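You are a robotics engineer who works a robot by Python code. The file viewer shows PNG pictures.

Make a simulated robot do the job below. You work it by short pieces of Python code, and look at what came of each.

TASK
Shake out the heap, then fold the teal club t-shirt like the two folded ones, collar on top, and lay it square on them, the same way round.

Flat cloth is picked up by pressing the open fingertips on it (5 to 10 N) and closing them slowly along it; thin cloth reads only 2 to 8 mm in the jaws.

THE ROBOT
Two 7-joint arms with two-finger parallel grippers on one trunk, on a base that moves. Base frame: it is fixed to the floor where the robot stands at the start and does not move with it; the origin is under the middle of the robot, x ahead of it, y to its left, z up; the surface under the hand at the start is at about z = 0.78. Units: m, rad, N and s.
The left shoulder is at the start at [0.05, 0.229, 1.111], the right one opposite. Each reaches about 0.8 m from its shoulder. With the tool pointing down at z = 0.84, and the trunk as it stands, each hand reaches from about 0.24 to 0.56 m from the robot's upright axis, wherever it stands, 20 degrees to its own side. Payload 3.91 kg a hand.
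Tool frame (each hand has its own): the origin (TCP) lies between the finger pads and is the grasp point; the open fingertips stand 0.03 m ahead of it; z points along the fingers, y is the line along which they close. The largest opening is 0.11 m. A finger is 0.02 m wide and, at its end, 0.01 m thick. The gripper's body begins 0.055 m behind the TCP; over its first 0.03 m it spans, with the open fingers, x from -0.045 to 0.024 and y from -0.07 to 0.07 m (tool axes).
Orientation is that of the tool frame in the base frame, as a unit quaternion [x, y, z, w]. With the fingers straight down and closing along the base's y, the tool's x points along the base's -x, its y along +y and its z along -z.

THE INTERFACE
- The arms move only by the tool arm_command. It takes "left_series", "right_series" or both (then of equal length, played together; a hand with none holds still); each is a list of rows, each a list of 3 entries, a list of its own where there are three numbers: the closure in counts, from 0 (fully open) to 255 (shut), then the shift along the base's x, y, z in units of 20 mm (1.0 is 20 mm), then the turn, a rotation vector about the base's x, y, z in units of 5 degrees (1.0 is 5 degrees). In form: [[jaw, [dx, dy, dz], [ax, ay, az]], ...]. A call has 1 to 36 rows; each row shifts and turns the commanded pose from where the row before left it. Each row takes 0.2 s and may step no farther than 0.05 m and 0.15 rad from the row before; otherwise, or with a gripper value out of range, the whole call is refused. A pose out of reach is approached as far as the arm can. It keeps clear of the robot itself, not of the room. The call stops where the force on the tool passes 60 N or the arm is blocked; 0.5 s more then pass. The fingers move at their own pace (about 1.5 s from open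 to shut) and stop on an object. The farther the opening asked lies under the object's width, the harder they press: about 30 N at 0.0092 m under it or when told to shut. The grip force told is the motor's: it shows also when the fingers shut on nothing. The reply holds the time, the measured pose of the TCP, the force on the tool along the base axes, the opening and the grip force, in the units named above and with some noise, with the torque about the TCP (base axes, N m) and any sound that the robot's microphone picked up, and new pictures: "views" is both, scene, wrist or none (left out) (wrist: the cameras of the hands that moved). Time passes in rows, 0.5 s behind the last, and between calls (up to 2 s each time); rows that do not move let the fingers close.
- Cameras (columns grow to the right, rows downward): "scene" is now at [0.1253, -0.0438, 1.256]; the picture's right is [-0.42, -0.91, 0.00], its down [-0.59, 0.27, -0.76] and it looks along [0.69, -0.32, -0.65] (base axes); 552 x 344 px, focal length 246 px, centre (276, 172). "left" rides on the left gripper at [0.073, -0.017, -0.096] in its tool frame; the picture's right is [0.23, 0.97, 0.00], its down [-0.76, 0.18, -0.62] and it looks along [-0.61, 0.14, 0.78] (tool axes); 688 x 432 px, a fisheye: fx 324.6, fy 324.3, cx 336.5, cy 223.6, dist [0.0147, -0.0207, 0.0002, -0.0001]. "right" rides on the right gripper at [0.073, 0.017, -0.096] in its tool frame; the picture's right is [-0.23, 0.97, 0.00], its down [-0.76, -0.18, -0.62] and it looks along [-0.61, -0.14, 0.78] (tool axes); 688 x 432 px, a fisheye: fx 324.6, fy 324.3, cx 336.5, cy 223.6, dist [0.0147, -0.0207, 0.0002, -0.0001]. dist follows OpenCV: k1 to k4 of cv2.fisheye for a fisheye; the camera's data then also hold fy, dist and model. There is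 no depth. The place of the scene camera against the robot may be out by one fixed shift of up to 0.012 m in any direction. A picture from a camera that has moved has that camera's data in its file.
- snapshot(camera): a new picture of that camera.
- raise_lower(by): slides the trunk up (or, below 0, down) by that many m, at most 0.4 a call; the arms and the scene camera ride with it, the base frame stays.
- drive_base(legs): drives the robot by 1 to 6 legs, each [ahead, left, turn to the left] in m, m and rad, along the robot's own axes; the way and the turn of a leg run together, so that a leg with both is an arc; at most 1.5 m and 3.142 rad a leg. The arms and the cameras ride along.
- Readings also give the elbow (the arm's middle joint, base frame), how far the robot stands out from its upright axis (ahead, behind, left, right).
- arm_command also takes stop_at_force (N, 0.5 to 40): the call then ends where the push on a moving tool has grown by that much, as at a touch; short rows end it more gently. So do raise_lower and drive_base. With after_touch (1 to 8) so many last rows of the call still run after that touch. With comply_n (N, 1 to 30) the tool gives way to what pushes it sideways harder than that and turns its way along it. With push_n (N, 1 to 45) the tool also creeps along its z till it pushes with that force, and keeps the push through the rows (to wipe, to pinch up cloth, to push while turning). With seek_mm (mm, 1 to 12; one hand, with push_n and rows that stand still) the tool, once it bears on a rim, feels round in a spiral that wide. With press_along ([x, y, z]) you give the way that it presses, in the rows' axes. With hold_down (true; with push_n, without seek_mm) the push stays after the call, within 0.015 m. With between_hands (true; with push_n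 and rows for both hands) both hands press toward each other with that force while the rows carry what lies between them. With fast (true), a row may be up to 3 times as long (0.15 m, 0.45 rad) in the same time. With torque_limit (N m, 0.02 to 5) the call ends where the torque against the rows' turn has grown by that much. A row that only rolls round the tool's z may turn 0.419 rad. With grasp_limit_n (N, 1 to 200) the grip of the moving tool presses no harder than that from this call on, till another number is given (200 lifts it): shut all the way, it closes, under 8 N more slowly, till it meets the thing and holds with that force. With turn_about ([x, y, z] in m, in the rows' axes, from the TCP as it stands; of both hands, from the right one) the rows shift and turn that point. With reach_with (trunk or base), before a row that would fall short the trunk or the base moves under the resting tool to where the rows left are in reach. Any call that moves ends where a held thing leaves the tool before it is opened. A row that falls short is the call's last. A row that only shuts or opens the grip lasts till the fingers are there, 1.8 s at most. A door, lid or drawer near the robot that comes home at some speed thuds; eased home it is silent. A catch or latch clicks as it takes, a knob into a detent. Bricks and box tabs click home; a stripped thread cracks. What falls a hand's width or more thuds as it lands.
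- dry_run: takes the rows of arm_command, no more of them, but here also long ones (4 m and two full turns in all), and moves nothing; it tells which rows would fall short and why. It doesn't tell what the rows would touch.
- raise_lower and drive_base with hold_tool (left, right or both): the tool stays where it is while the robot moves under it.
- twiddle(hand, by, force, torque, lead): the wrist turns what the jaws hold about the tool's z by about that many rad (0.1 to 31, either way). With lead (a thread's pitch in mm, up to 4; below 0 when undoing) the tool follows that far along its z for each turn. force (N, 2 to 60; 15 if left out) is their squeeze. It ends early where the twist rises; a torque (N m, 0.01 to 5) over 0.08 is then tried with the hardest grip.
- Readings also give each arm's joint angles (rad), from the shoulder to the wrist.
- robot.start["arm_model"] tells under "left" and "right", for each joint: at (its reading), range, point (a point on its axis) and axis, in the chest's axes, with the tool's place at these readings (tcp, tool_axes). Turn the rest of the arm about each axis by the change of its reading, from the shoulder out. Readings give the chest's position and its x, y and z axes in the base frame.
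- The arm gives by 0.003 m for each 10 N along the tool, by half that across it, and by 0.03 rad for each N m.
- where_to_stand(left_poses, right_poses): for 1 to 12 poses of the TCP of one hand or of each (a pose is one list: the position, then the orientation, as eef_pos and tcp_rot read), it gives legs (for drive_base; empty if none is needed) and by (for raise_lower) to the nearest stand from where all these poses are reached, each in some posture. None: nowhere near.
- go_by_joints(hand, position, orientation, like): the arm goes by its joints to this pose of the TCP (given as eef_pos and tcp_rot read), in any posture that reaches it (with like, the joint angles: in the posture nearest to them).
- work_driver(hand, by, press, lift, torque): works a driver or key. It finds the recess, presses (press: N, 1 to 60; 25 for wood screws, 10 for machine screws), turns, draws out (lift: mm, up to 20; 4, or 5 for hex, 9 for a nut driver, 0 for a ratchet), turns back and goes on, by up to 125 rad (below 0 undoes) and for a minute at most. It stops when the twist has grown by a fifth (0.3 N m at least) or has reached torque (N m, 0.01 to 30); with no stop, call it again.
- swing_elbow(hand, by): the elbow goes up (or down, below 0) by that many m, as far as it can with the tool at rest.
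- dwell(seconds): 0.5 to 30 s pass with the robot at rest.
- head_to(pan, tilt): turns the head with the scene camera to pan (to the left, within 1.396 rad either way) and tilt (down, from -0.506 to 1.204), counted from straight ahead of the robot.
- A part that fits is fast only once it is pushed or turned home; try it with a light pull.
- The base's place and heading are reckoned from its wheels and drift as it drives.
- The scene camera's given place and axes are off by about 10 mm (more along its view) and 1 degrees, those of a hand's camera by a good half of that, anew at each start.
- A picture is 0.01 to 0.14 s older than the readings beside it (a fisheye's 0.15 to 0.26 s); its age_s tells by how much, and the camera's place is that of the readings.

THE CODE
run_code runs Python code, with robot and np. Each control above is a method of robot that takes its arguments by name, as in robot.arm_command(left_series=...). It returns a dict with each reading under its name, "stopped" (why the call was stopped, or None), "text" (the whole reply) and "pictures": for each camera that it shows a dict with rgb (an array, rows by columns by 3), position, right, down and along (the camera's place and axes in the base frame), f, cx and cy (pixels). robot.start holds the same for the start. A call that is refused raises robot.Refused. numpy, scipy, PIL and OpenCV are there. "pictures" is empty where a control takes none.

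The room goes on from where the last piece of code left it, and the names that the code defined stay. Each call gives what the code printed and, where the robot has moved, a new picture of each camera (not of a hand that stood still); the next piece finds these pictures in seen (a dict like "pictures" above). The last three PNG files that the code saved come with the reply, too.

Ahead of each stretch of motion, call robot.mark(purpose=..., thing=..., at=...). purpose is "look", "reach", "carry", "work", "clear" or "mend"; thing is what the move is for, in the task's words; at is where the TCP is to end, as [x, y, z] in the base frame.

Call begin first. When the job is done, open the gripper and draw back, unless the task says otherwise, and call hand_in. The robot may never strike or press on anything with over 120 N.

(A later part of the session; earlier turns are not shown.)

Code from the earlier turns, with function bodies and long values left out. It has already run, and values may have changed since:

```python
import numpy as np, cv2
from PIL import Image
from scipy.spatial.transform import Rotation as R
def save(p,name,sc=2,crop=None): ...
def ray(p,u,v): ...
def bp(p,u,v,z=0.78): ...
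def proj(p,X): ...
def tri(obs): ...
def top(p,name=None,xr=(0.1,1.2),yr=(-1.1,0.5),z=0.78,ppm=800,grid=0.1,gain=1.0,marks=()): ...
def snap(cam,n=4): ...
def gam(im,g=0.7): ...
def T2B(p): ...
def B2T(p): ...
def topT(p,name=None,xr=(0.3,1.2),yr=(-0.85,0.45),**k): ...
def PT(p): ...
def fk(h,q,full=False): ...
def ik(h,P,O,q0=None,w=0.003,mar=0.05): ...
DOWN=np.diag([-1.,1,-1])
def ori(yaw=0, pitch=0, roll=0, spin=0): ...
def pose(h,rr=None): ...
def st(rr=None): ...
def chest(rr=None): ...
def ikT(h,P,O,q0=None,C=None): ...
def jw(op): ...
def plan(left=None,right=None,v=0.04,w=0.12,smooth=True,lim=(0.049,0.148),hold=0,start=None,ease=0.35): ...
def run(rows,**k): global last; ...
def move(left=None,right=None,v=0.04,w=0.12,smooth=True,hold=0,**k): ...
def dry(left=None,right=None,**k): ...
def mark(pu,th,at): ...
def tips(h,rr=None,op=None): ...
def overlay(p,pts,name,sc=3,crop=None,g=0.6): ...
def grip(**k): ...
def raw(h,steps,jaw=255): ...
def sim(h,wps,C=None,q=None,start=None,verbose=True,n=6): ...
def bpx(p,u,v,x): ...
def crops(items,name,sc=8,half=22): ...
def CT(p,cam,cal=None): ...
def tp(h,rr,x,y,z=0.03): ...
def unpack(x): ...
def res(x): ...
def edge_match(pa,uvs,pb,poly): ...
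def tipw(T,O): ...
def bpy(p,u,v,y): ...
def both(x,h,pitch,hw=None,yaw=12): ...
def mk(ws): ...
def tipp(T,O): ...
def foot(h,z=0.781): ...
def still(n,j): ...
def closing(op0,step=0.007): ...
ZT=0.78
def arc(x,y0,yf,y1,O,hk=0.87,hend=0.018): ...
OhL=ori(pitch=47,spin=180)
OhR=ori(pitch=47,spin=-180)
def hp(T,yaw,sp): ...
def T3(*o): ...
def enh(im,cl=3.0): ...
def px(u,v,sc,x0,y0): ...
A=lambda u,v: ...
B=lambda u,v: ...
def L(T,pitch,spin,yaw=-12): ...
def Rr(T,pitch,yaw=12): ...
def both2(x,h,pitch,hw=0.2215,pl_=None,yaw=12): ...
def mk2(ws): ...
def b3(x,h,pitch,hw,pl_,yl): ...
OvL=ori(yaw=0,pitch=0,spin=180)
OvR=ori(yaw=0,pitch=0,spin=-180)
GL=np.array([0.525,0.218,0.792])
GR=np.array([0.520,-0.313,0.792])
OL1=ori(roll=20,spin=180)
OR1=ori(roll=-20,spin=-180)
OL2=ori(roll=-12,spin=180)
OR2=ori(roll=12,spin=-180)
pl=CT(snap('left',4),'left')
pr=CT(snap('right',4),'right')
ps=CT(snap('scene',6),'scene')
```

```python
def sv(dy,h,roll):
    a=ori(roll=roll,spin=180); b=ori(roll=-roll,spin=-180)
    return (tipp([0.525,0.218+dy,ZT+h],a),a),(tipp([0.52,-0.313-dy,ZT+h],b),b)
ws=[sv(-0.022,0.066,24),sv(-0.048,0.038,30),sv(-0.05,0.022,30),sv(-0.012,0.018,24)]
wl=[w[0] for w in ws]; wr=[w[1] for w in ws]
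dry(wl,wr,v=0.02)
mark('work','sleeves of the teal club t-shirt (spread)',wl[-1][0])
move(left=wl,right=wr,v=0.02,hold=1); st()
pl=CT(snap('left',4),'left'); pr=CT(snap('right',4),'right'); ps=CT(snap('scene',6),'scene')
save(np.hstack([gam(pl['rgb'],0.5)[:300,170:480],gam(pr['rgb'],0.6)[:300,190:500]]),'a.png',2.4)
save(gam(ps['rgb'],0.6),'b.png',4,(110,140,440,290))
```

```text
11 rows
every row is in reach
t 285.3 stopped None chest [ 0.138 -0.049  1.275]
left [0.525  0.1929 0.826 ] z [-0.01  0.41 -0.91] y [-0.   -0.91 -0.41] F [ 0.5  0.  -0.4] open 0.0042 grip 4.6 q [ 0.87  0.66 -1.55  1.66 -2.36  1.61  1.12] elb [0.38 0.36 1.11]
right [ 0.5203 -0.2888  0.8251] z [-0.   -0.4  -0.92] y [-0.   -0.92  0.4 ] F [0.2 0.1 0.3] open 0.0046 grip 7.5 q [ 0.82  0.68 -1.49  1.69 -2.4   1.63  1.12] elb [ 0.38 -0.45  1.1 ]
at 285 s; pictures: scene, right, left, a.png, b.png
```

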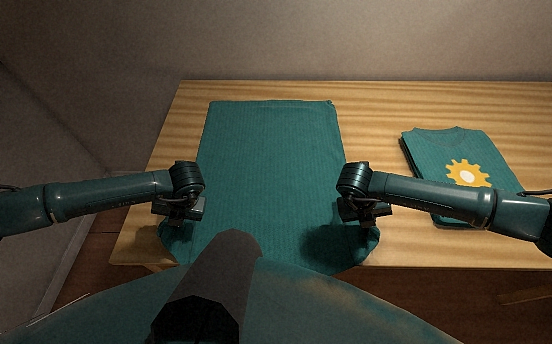

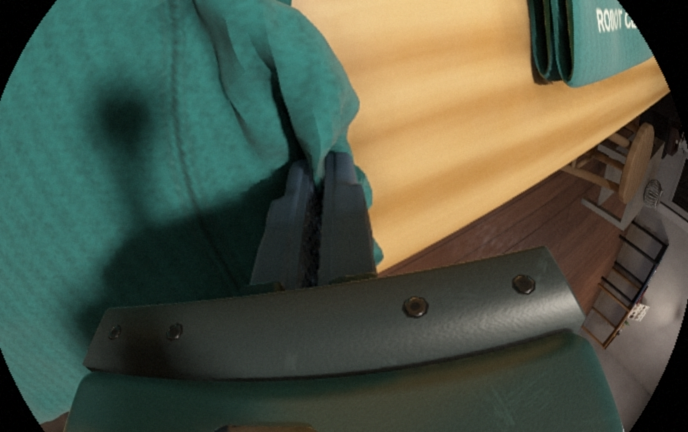

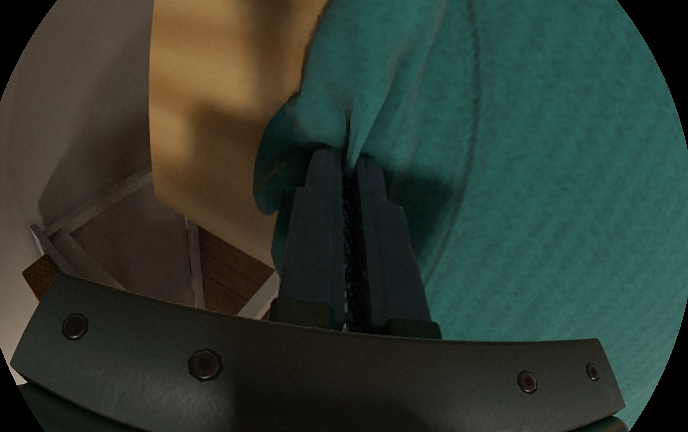

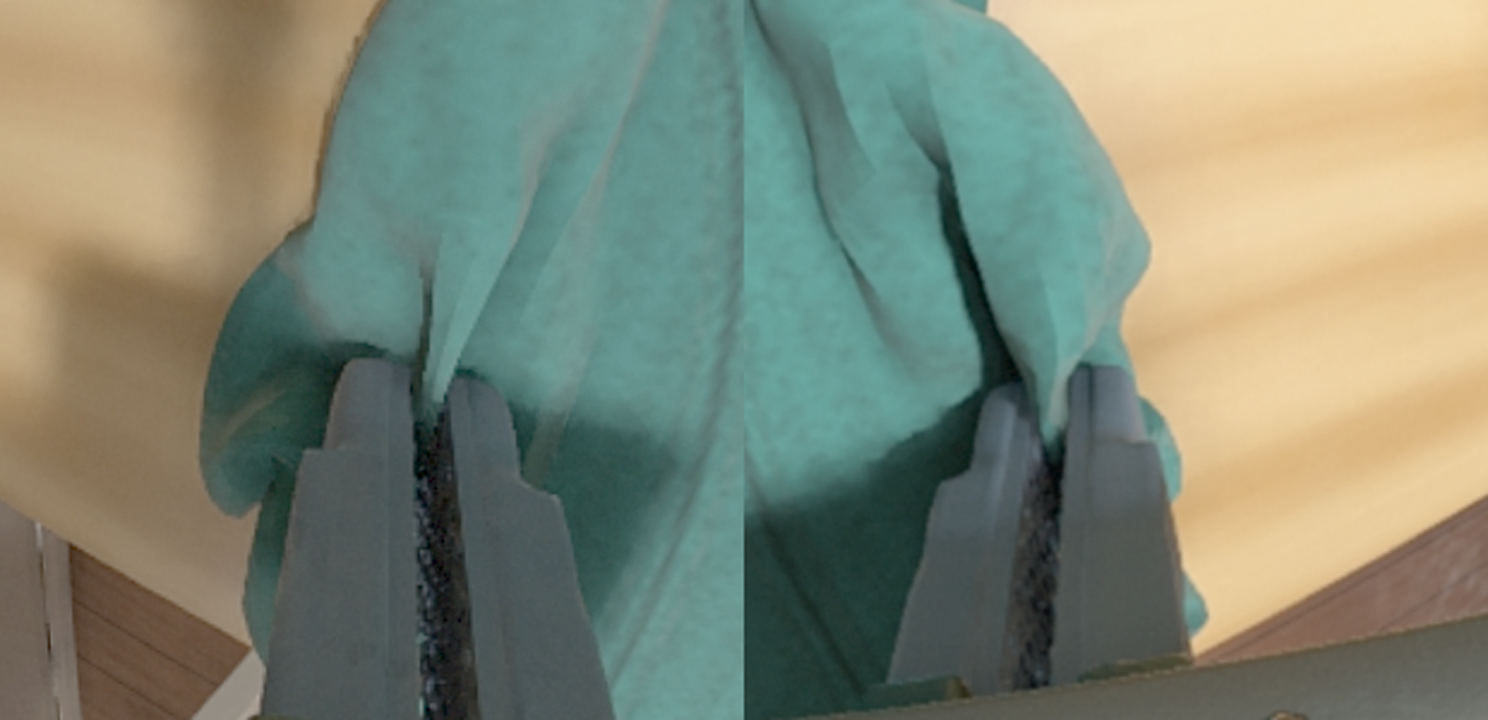

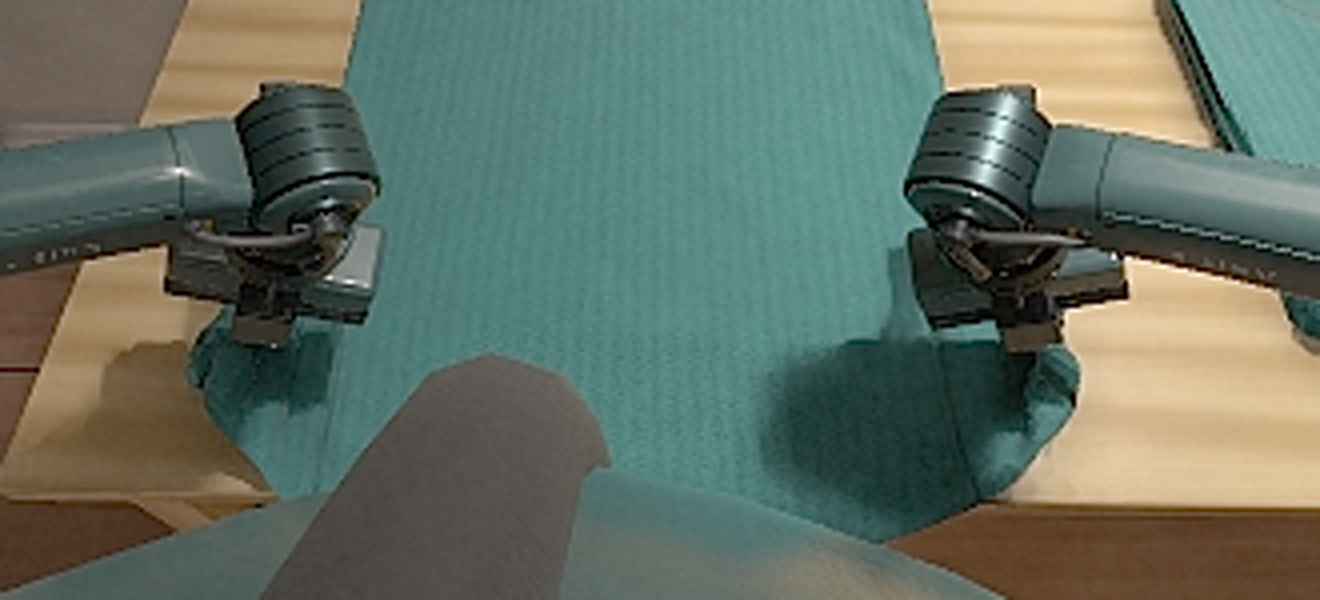

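```python
OLf=ori(roll=15,spin=180); OLe=ori(roll=26,spin=180)
def aL(y,h,O): return (tipp([0.525,y,ZT+h],O),O)
mark('work','teal club t-shirt (fold left side in)',aL(0.005,0.022,OLe)[0])
move(left=[aL(0.188,0.06,OLf),aL(0.15,0.098,OLf),aL(0.105,0.113,OLf)],v=0.025,hold=1); st()
pl=CT(snap('left',4),'left'); ps=CT(snap('scene',6),'scene')
save(gam(pl['rgb'],0.5),'a.png',2)
save(gam(ps['rgb'],0.6),'b.png',4,(110,90,440,290))
```

```text
t 287.2 stopped None chest [ 0.138 -0.048  1.275]
left [0.5248 0.0977 0.922 ] z [ 0.    0.26 -0.97] y [-0.01 -0.97 -0.26] F [ 0.5  0.4 -0.6] open 0.0042 grip 5.1 q [ 0.98  0.55 -1.42  1.84 -2.18  1.78  1.24] elb [0.42 0.33 1.12]
right [ 0.5202 -0.2884  0.8252] z [ 0.   -0.4  -0.91] y [ 0.   -0.91  0.4 ] F [0.2 0.3 0.3] open 0.0046 grip 7.2 q [ 0.82  0.68 -1.49  1.69 -2.4   1.63  1.12] elb [ 0.38 -0.45  1.1 ]
at 288 s; pictures: scene, left, a.png, b.png
```

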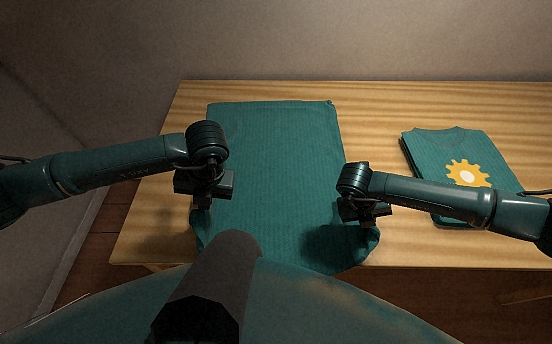

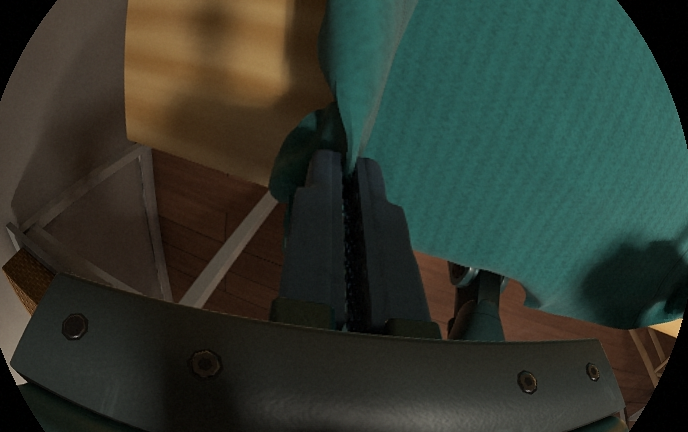

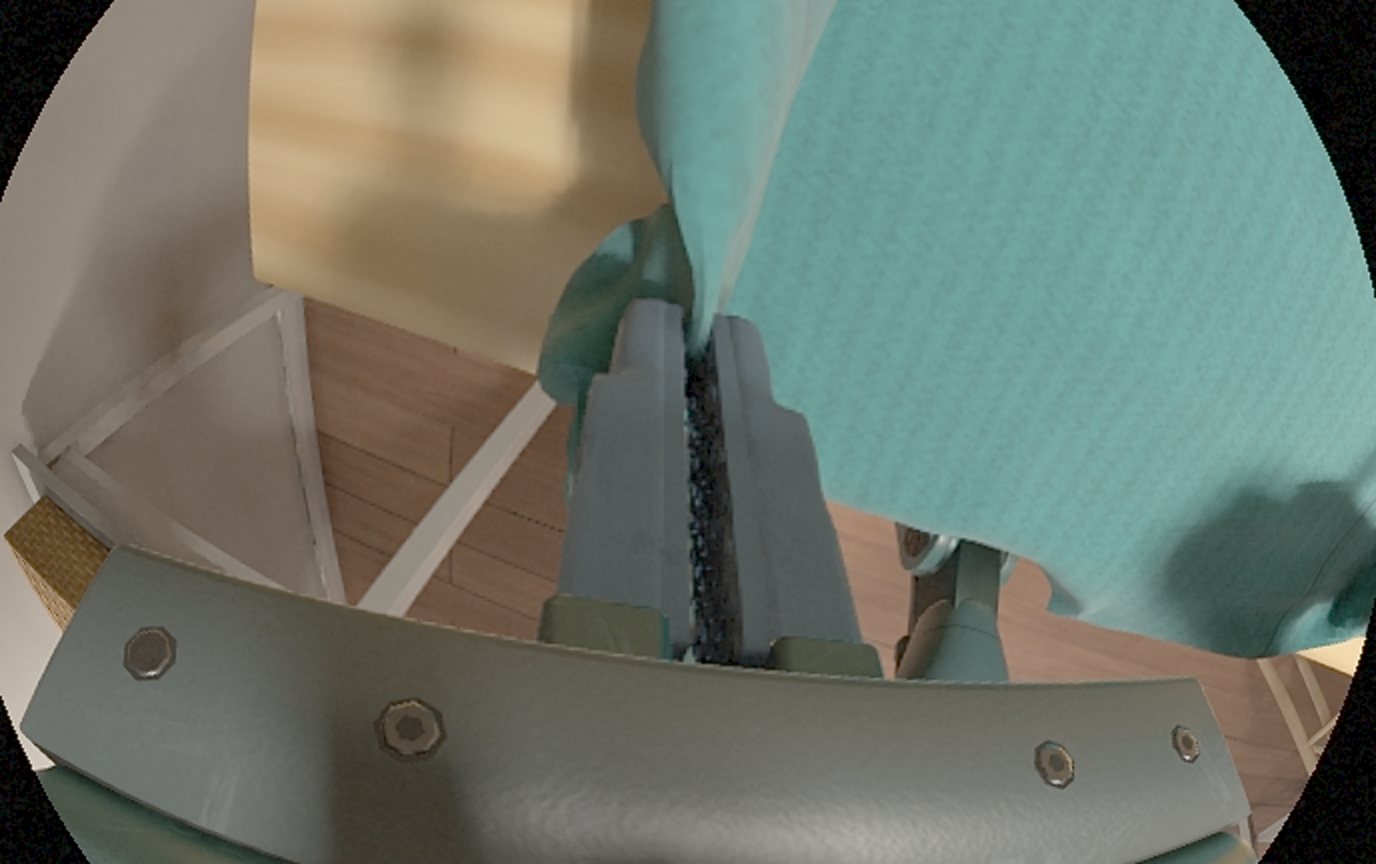

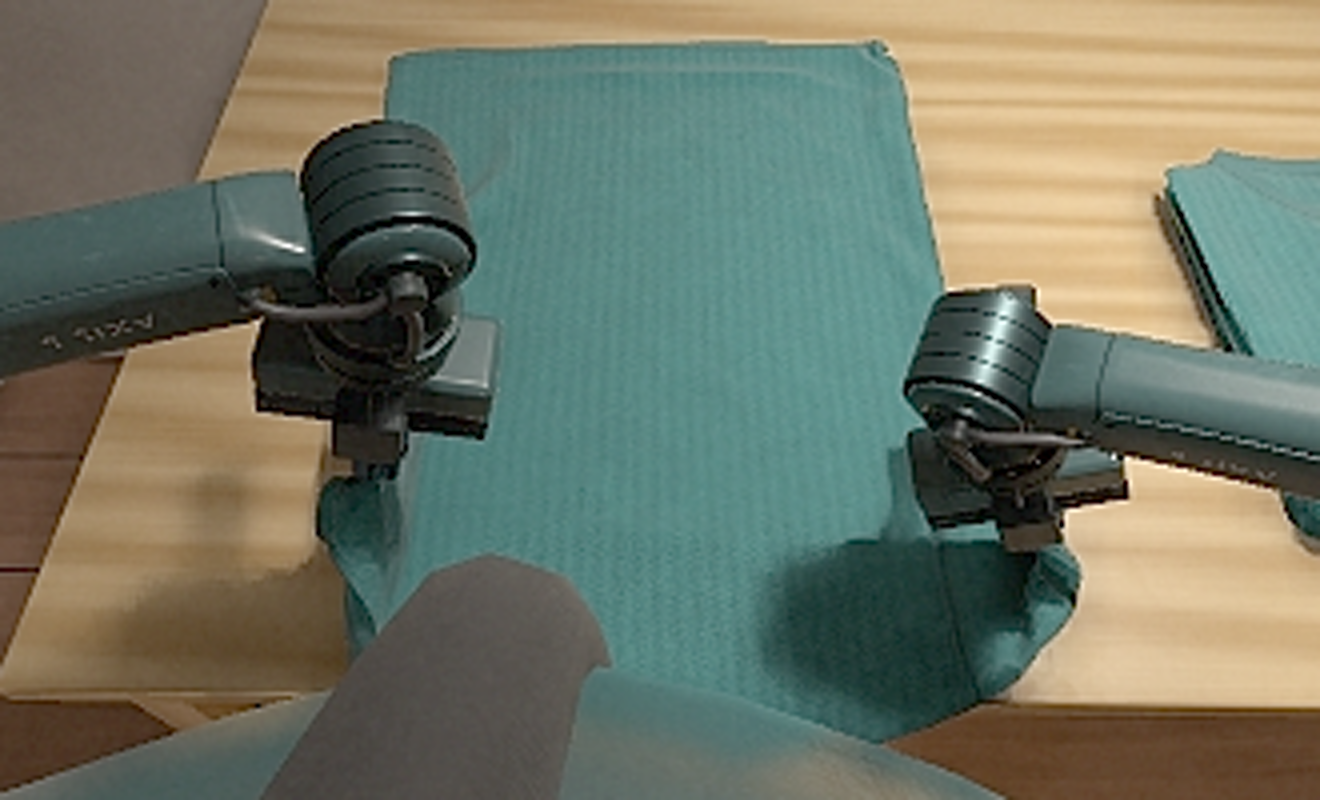

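```python
move(left=[aL(0.058,0.098,ori(roll=19,spin=180)),aL(0.022,0.06,OLe),aL(0.006,0.024,OLe)],v=0.025,hold=1); st()
pl=CT(snap('left',4),'left'); ps=CT(snap('scene',6),'scene')
save(gam(pl['rgb'],0.5),'a.png',2)
top(dict(ps,rgb=gam(ps['rgb'],0.7)),'t.png',xr=(0.3,1.15),yr=(-0.55,0.45),z=0.79,ppm=1100)
top(dict(pl,rgb=gam(pl['rgb'],0.6)),'b.png',xr=(0.33,0.63),yr=(-0.15,0.2),z=0.79,ppm=2500,grid=0.05)
```

```text
t 289.8 stopped None chest [ 0.138 -0.048  1.276]
left [ 0.5256 -0.0067  0.8304] z [-0.    0.44 -0.9 ] y [ 0.   -0.9  -0.44] F [0.6 0.5 0. ] open 0.0042 grip 4.3 q [ 0.98  0.06 -1.71  1.28 -2.21  1.71  1.35] elb [0.44 0.18 1.1 ]
right [ 0.5201 -0.2885  0.8251] z [ 0.   -0.4  -0.91] y [ 0.   -0.91  0.4 ] F [-0.1  0.2  0.4] open 0.0046 grip 7.7 q [ 0.82  0.68 -1.49  1.68 -2.4   1.63  1.12] elb [ 0.38 -0.45  1.1 ]
at 290 s; pictures: scene, left, a.png, t.png, b.png
```

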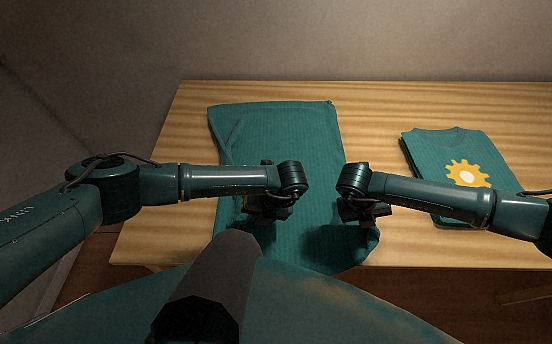

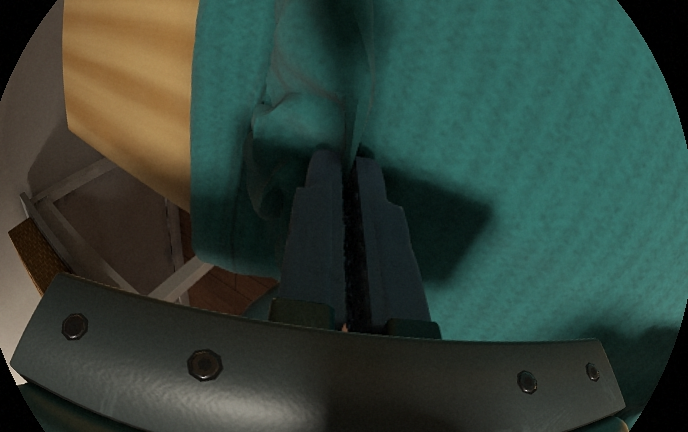

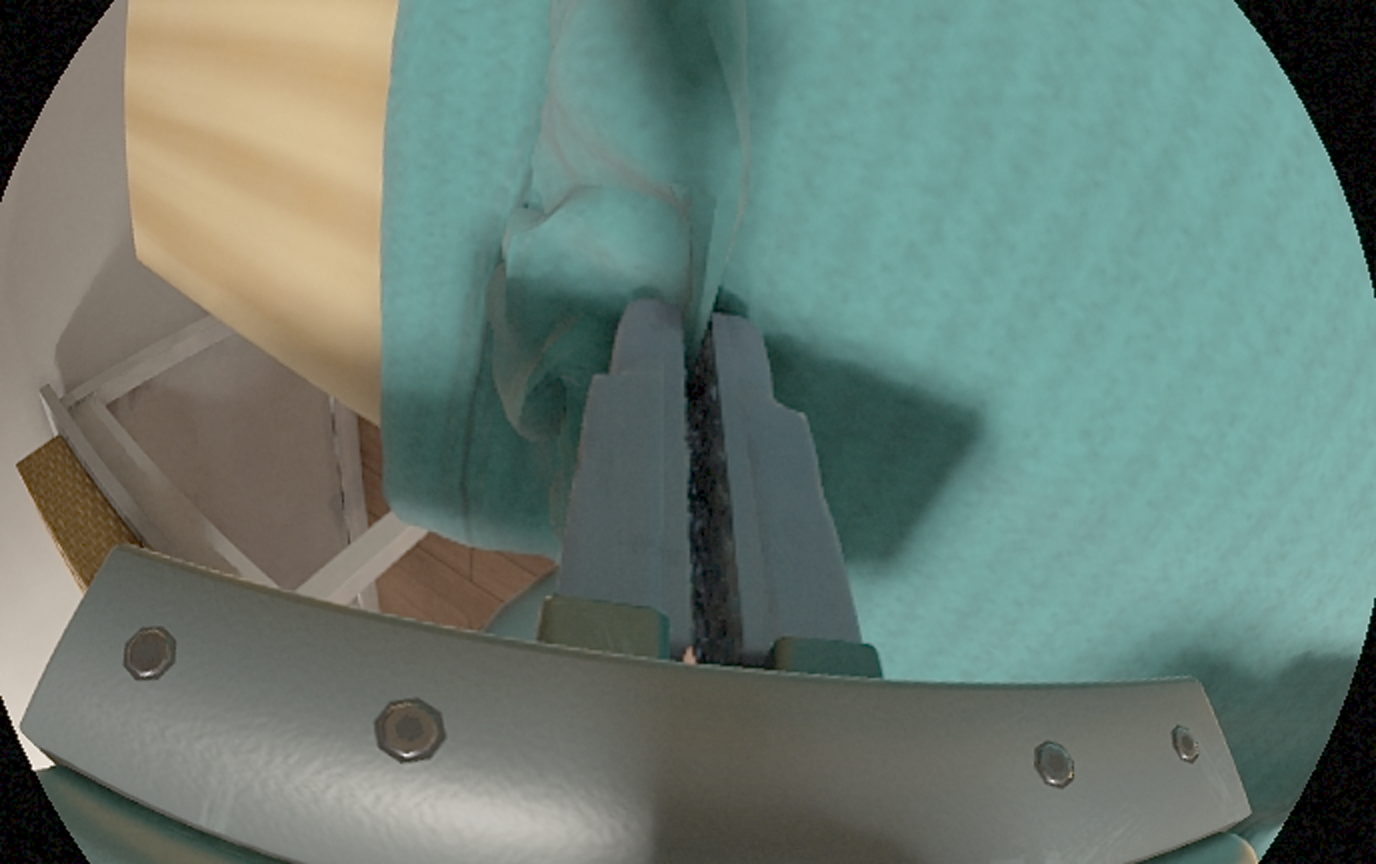

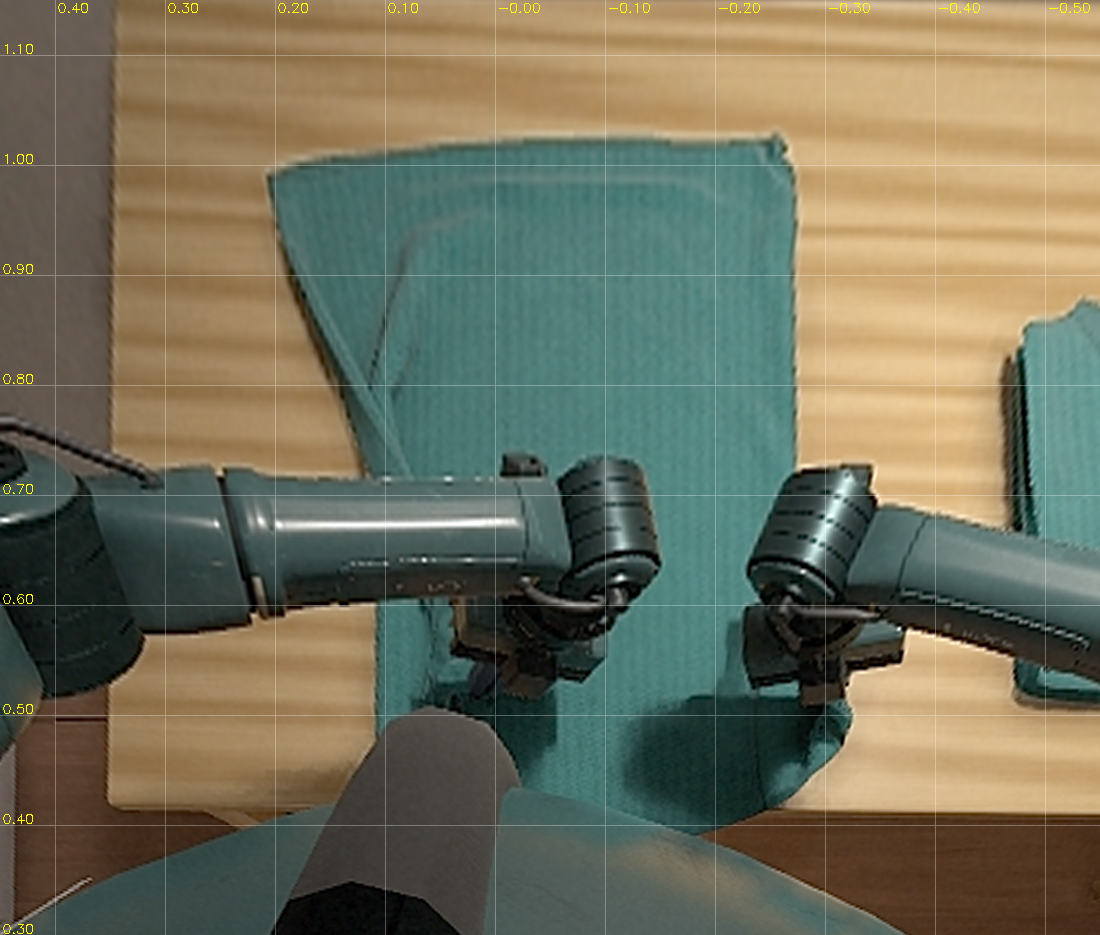

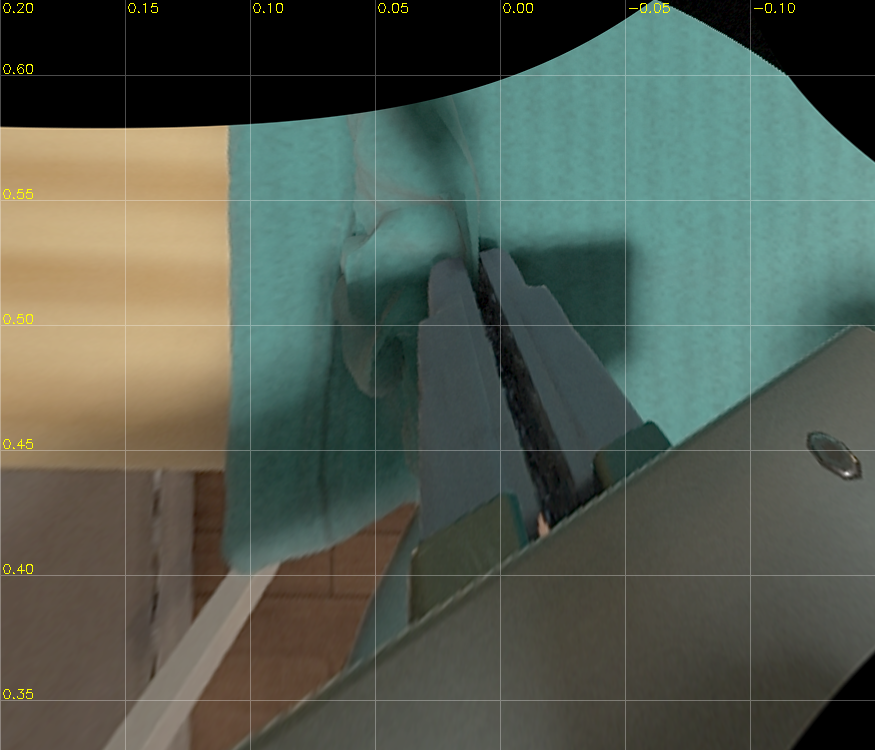

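```python
move(left=[aL(-0.008,0.021,OLe)],v=0.02)
mark('clear','teal club t-shirt',[0.62,0.2,0.95])
grip(left=jw(0.022))
O_=ori(yaw=-5,pitch=30,spin=180)
move(left=[aL(-0.022,0.06,OLe),(tipp([0.56,0.06,0.93],ori(pitch=10,roll=8,spin=180)),ori(pitch=10,roll=8,spin=180),jw(0.04)),(tipp([0.64,0.19,0.93],O_),O_)],v=0.035); st()
ps=CT(snap('scene',8),'scene'); pl=CT(snap('left',4),'left')
top(dict(ps,rgb=enh(gam(ps['rgb'],0.7),1.5)),'t.png',xr=(0.35,0.8),yr=(-0.38,0.22),z=0.79,ppm=1800,grid=0.05)
```

```text
t 293.7 stopped None chest [ 0.138 -0.048  1.276]
left [0.6252 0.1917 0.9564] z [ 0.5  -0.05 -0.86] y [-0.08 -1.    0.01] F [-0.5 -0.1 -0.2] open 0.04 grip 0.1 q [ 1.06  1.   -1.46  1.94 -2.41  1.06  1.05] elb [0.35 0.43 1.19]
right [ 0.5201 -0.2889  0.8251] z [ 0.   -0.4  -0.91] y [ 0.   -0.91  0.4 ] F [ 0.  -0.1  0.2] open 0.0046 grip 7.2 q [ 0.82  0.68 -1.49  1.68 -2.4   1.63  1.12] elb [ 0.38 -0.45  1.1 ]
at 294 s; pictures: scene, left, t.png
```

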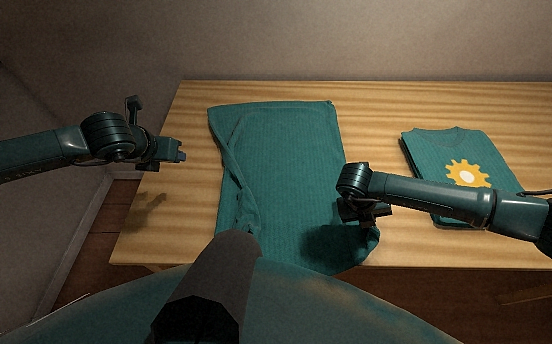

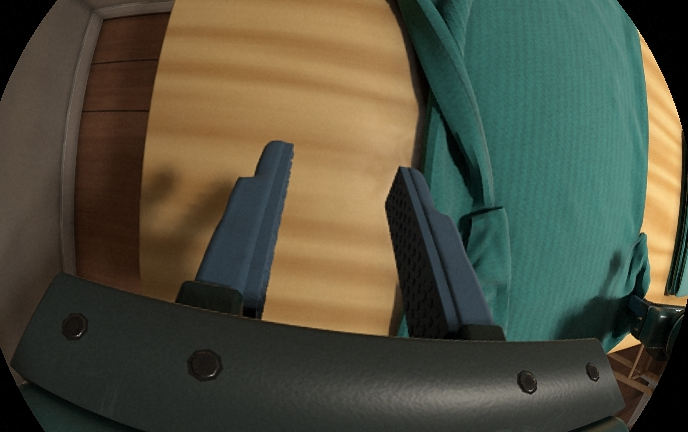

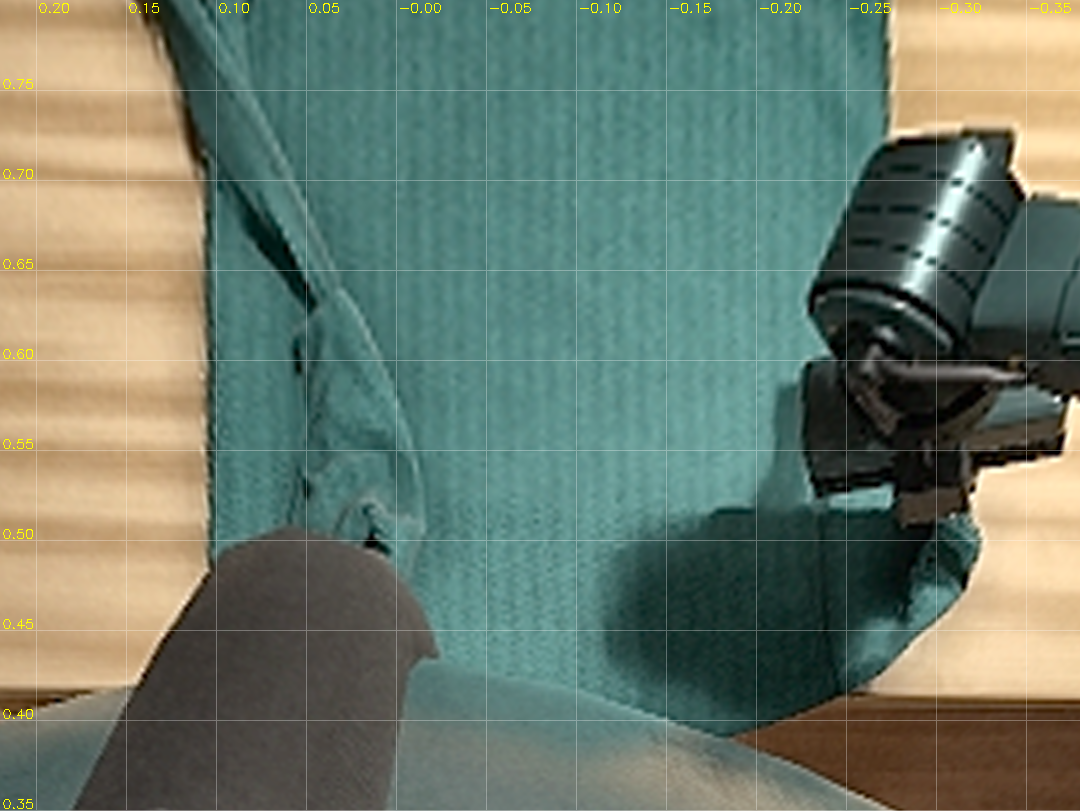

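```python
def aR(y,h,r): O=ori(roll=-r,spin=-180); return (tipp([0.52,y,ZT+h],O),O)
mark('work','teal club t-shirt (fold right side in)',aR(-0.05,0.022,26)[0])
move(right=[aR(-0.279,0.065,15),aR(-0.235,0.108,15),aR(-0.18,0.125,15),aR(-0.12,0.108,19),aR(-0.072,0.065,25),aR(-0.052,0.023,26)],v=0.027,hold=1); st()
pr=CT(snap('right',4),'right'); ps=CT(snap('scene',6),'scene')
top(dict(ps,rgb=gam(ps['rgb'],0.7)),'t.png',xr=(0.3,1.15),yr=(-0.55,0.45),z=0.79,ppm=1100)
top(dict(pr,rgb=gam(pr['rgb'],0.6)),'b.png',xr=(0.33,0.65),yr=(-0.25,0.15),z=0.79,ppm=2500,grid=0.05)
```

```text
t 296.8 stopped None chest [ 0.138 -0.048  1.275]
left [0.6256 0.1912 0.9564] z [ 0.5  -0.05 -0.87] y [-0.09 -1.    0.  ] F [-0.1 -0.2 -0.1] open 0.04 grip 0.0 q [ 1.06  0.99 -1.46  1.94 -2.4   1.06  1.04] elb [0.35 0.43 1.19]
right [ 0.5195 -0.0395  0.8304] z [ 0.   -0.44 -0.9 ] y [-0.   -0.9   0.44] F [ 0.1 -0.2  0.3] open 0.0046 grip 7.0 q [ 1.01 -0.09 -1.77  1.14 -2.14  1.68  1.39] elb [ 0.45 -0.23  1.11]
at 297 s; pictures: scene, right, t.png, b.png
```

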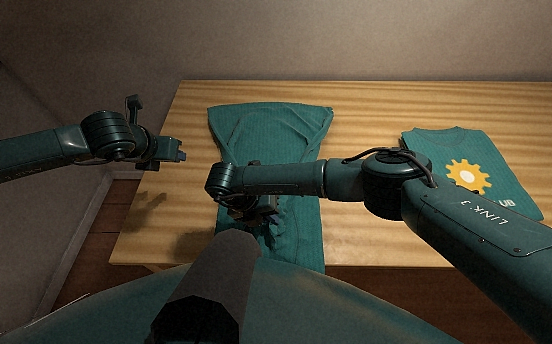

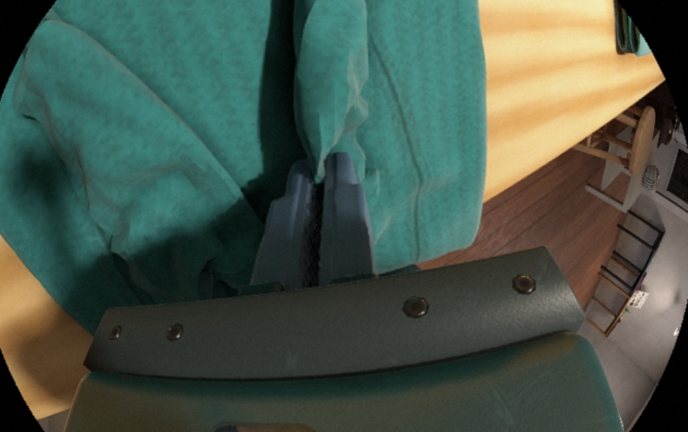

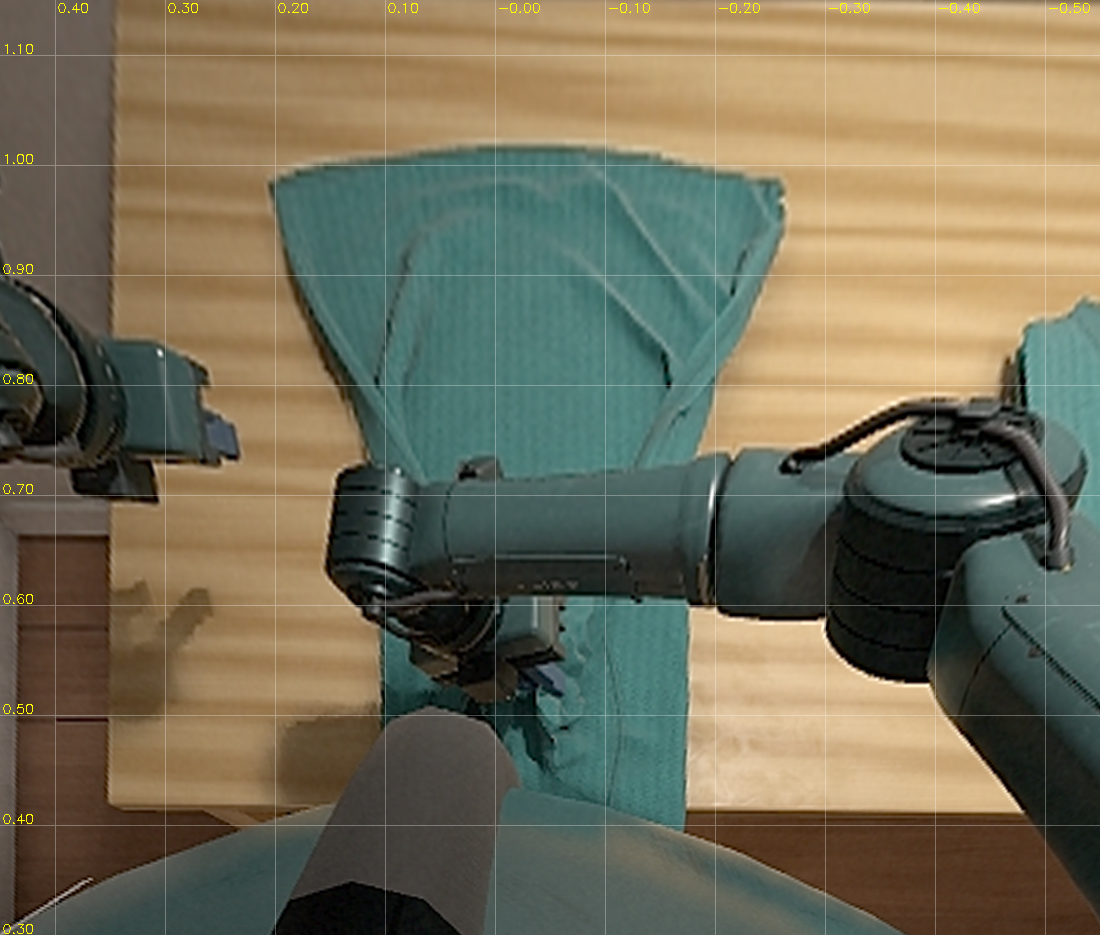

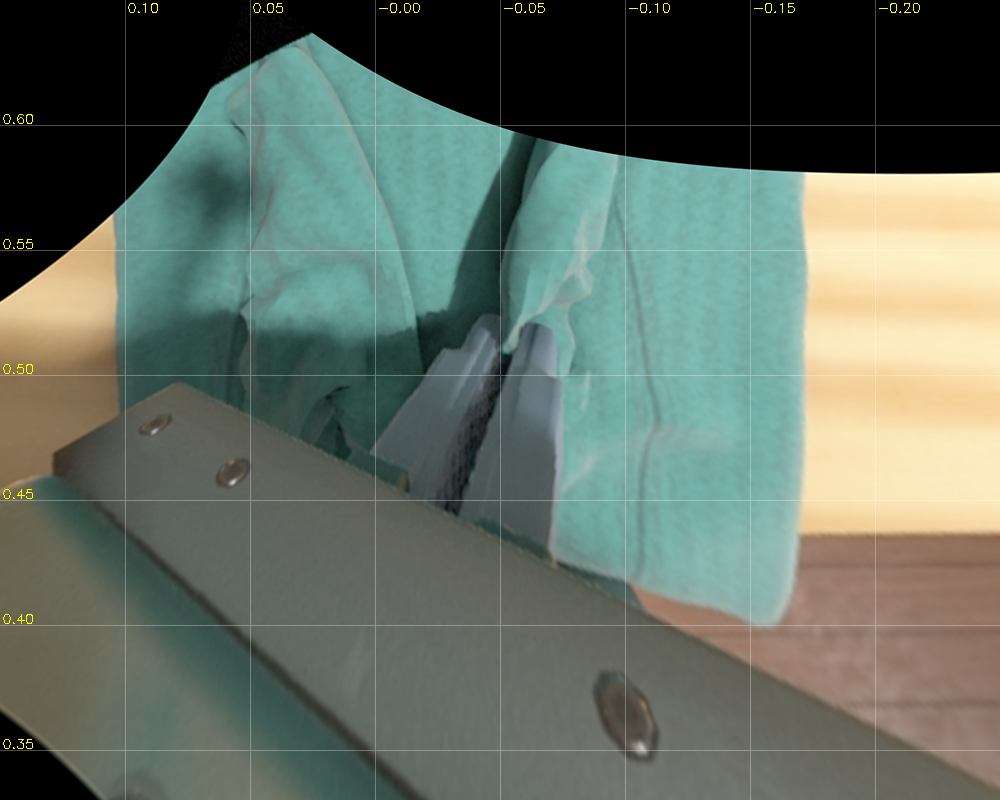

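```python
mark('clear','teal club t-shirt',[0.63,-0.27,0.96])
grip(right=jw(0.02))
O_=ori(yaw=5,pitch=40,spin=-180); Om=ori(pitch=12,roll=-8,spin=-180)
move(right=[aR(-0.038,0.06,26),(tipp([0.57,-0.12,0.97],Om),Om,jw(0.04)),(tipp([0.76,-0.26,1.10],O_),O_)],
     left=[(None,None),(tipp([0.69,0.19,1.0],ori(yaw=-5,pitch=35,spin=180)),ori(yaw=-5,pitch=35,spin=180)),(tipp([0.76,0.19,1.10],ori(yaw=-5,pitch=40,spin=180)),ori(yaw=-5,pitch=40,spin=180))],v=0.04); st()
ps=CT(snap('scene',8),'scene'); ps61=ps
top(dict(ps,rgb=enh(gam(ps['rgb'],0.7),1.5)),'t.png',xr=(0.35,1.1),yr=(-0.38,0.3),z=0.786,ppm=1400,grid=0.05)
print(R.from_matrix(OhL@DOWN.T).as_euler('zyx',degrees=True).round(0), OhL[:,2].round(2), OhR[:,2].round(2))
```

```text
t 300.6 stopped None chest [ 0.138 -0.048  1.275]
left [0.7404 0.1911 1.1234] z [ 0.64 -0.05 -0.76] y [-0.09 -1.   -0.  ] F [-0.4  0.1  0.1] open 0.04 grip 0.0 q [ 1.36  0.86 -1.31  1.7  -2.17  1.18  0.8 ] elb [0.4  0.4  1.24]
right [ 0.7415 -0.2613  1.1238] z [ 0.64  0.05 -0.77] y [ 0.09 -1.    0.01] F [-0.1  0.2 -0.1] open 0.0396 grip 0.1 q [ 1.39  0.82 -1.34  1.71 -2.19  1.21  0.86] elb [ 0.41 -0.49  1.24]
[180. -47.  -0.] [ 0.73  0.   -0.68] [ 0.73  0.   -0.68]
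at 301 s; pictures: scene, right, left, t.png
```

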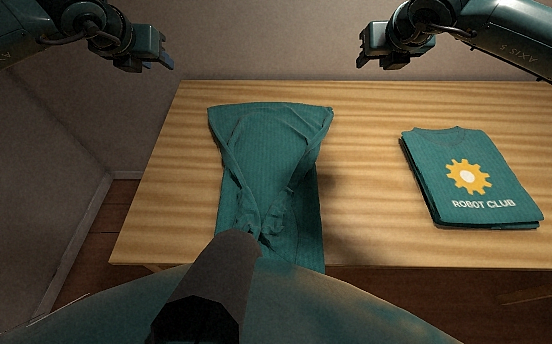

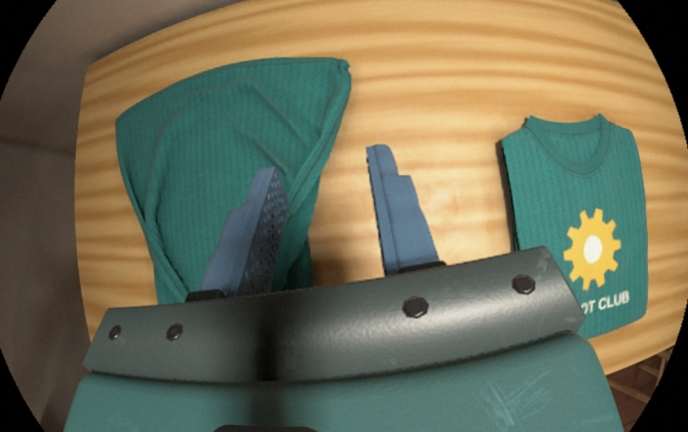

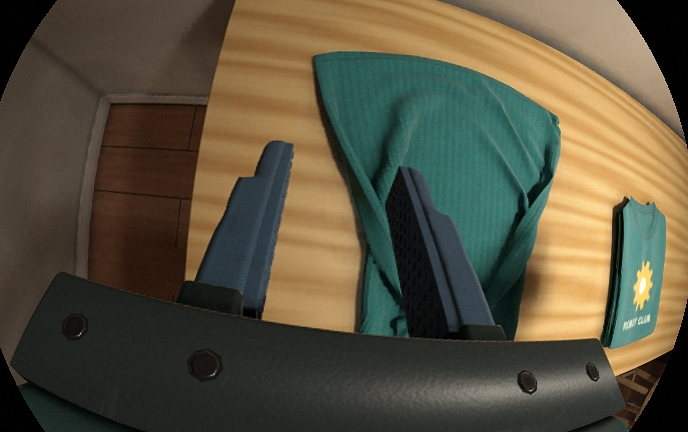

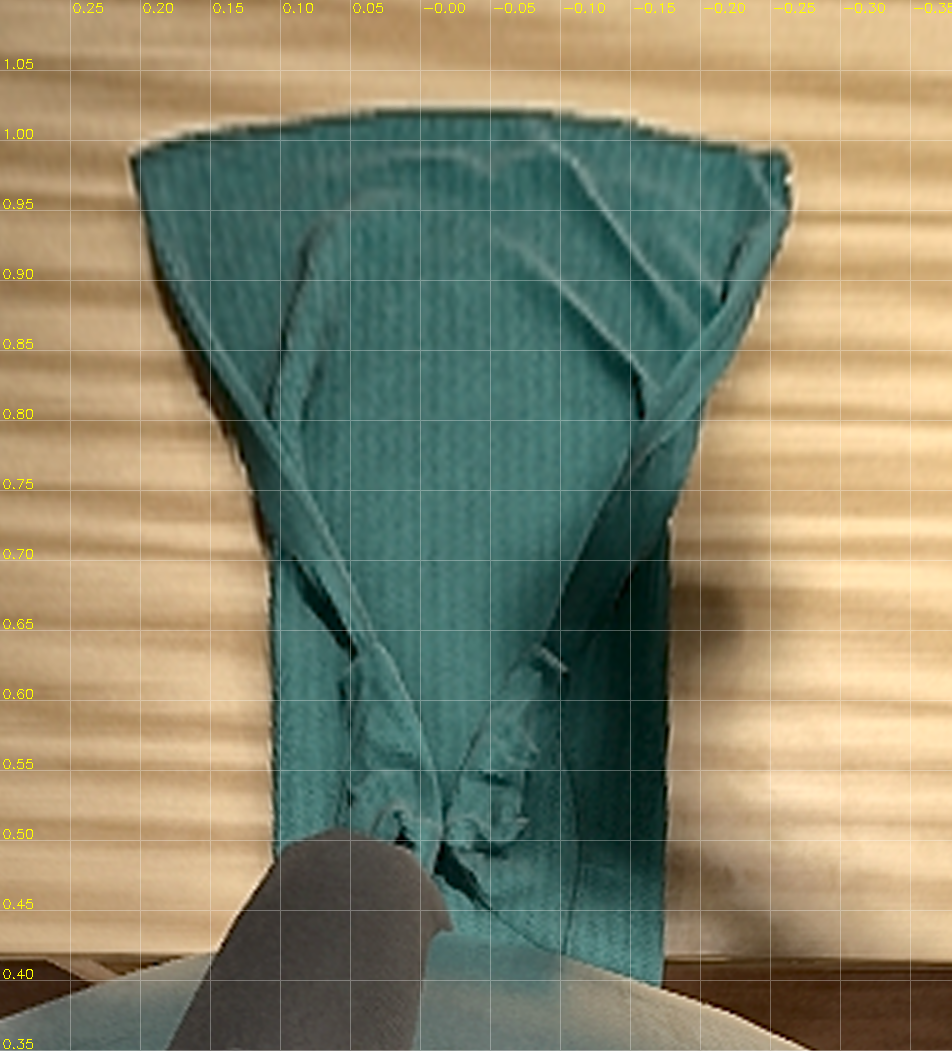

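```python
pr61=CT(snap('right',6),'right'); pl61=CT(snap('left',6),'left')
mark('reach','hem corners of the teal club t-shirt',[0.95,0.19,0.82])
last=robot.drive_base(legs=[[0.092,0,0]]); last=robot.raise_lower(by=-0.215); st()
pr=CT(snap('right',4),'right'); pl=CT(snap('left',4),'left')
a=top(dict(pl,rgb=enh(gam(pl['rgb'],0.6),2)),None,xr=(0.82,1.08),yr=(0.03,0.28),z=0.785,ppm=2500,grid=0.05)
b=top(dict(pr,rgb=enh(gam(pr['rgb'],0.7),2)),None,xr=(0.82,1.08),yr=(-0.35,-0.10),z=0.785,ppm=2500,grid=0.05)
Image.fromarray(np.hstack([a,b])).save('a.png')
```

```text
t 305.1 stopped None chest [ 0.228 -0.048  1.061]
left [0.8302 0.1917 0.9091] z [ 0.64 -0.05 -0.76] y [-0.09 -1.   -0.  ] F [-0.4 -0.3 -0.2] open 0.04 grip 0.0 q [ 1.36  0.86 -1.31  1.7  -2.18  1.17  0.8 ] elb [0.49 0.41 1.02]
right [ 0.8309 -0.2613  0.9089] z [ 0.64  0.05 -0.77] y [ 0.09 -1.    0.01] F [-0.1 -0.1 -0.1] open 0.0396 grip 0.0 q [ 1.38  0.82 -1.33  1.71 -2.2   1.21  0.86] elb [ 0.5  -0.49  1.02]
at 305 s; pictures: scene, right, left, a.png
```

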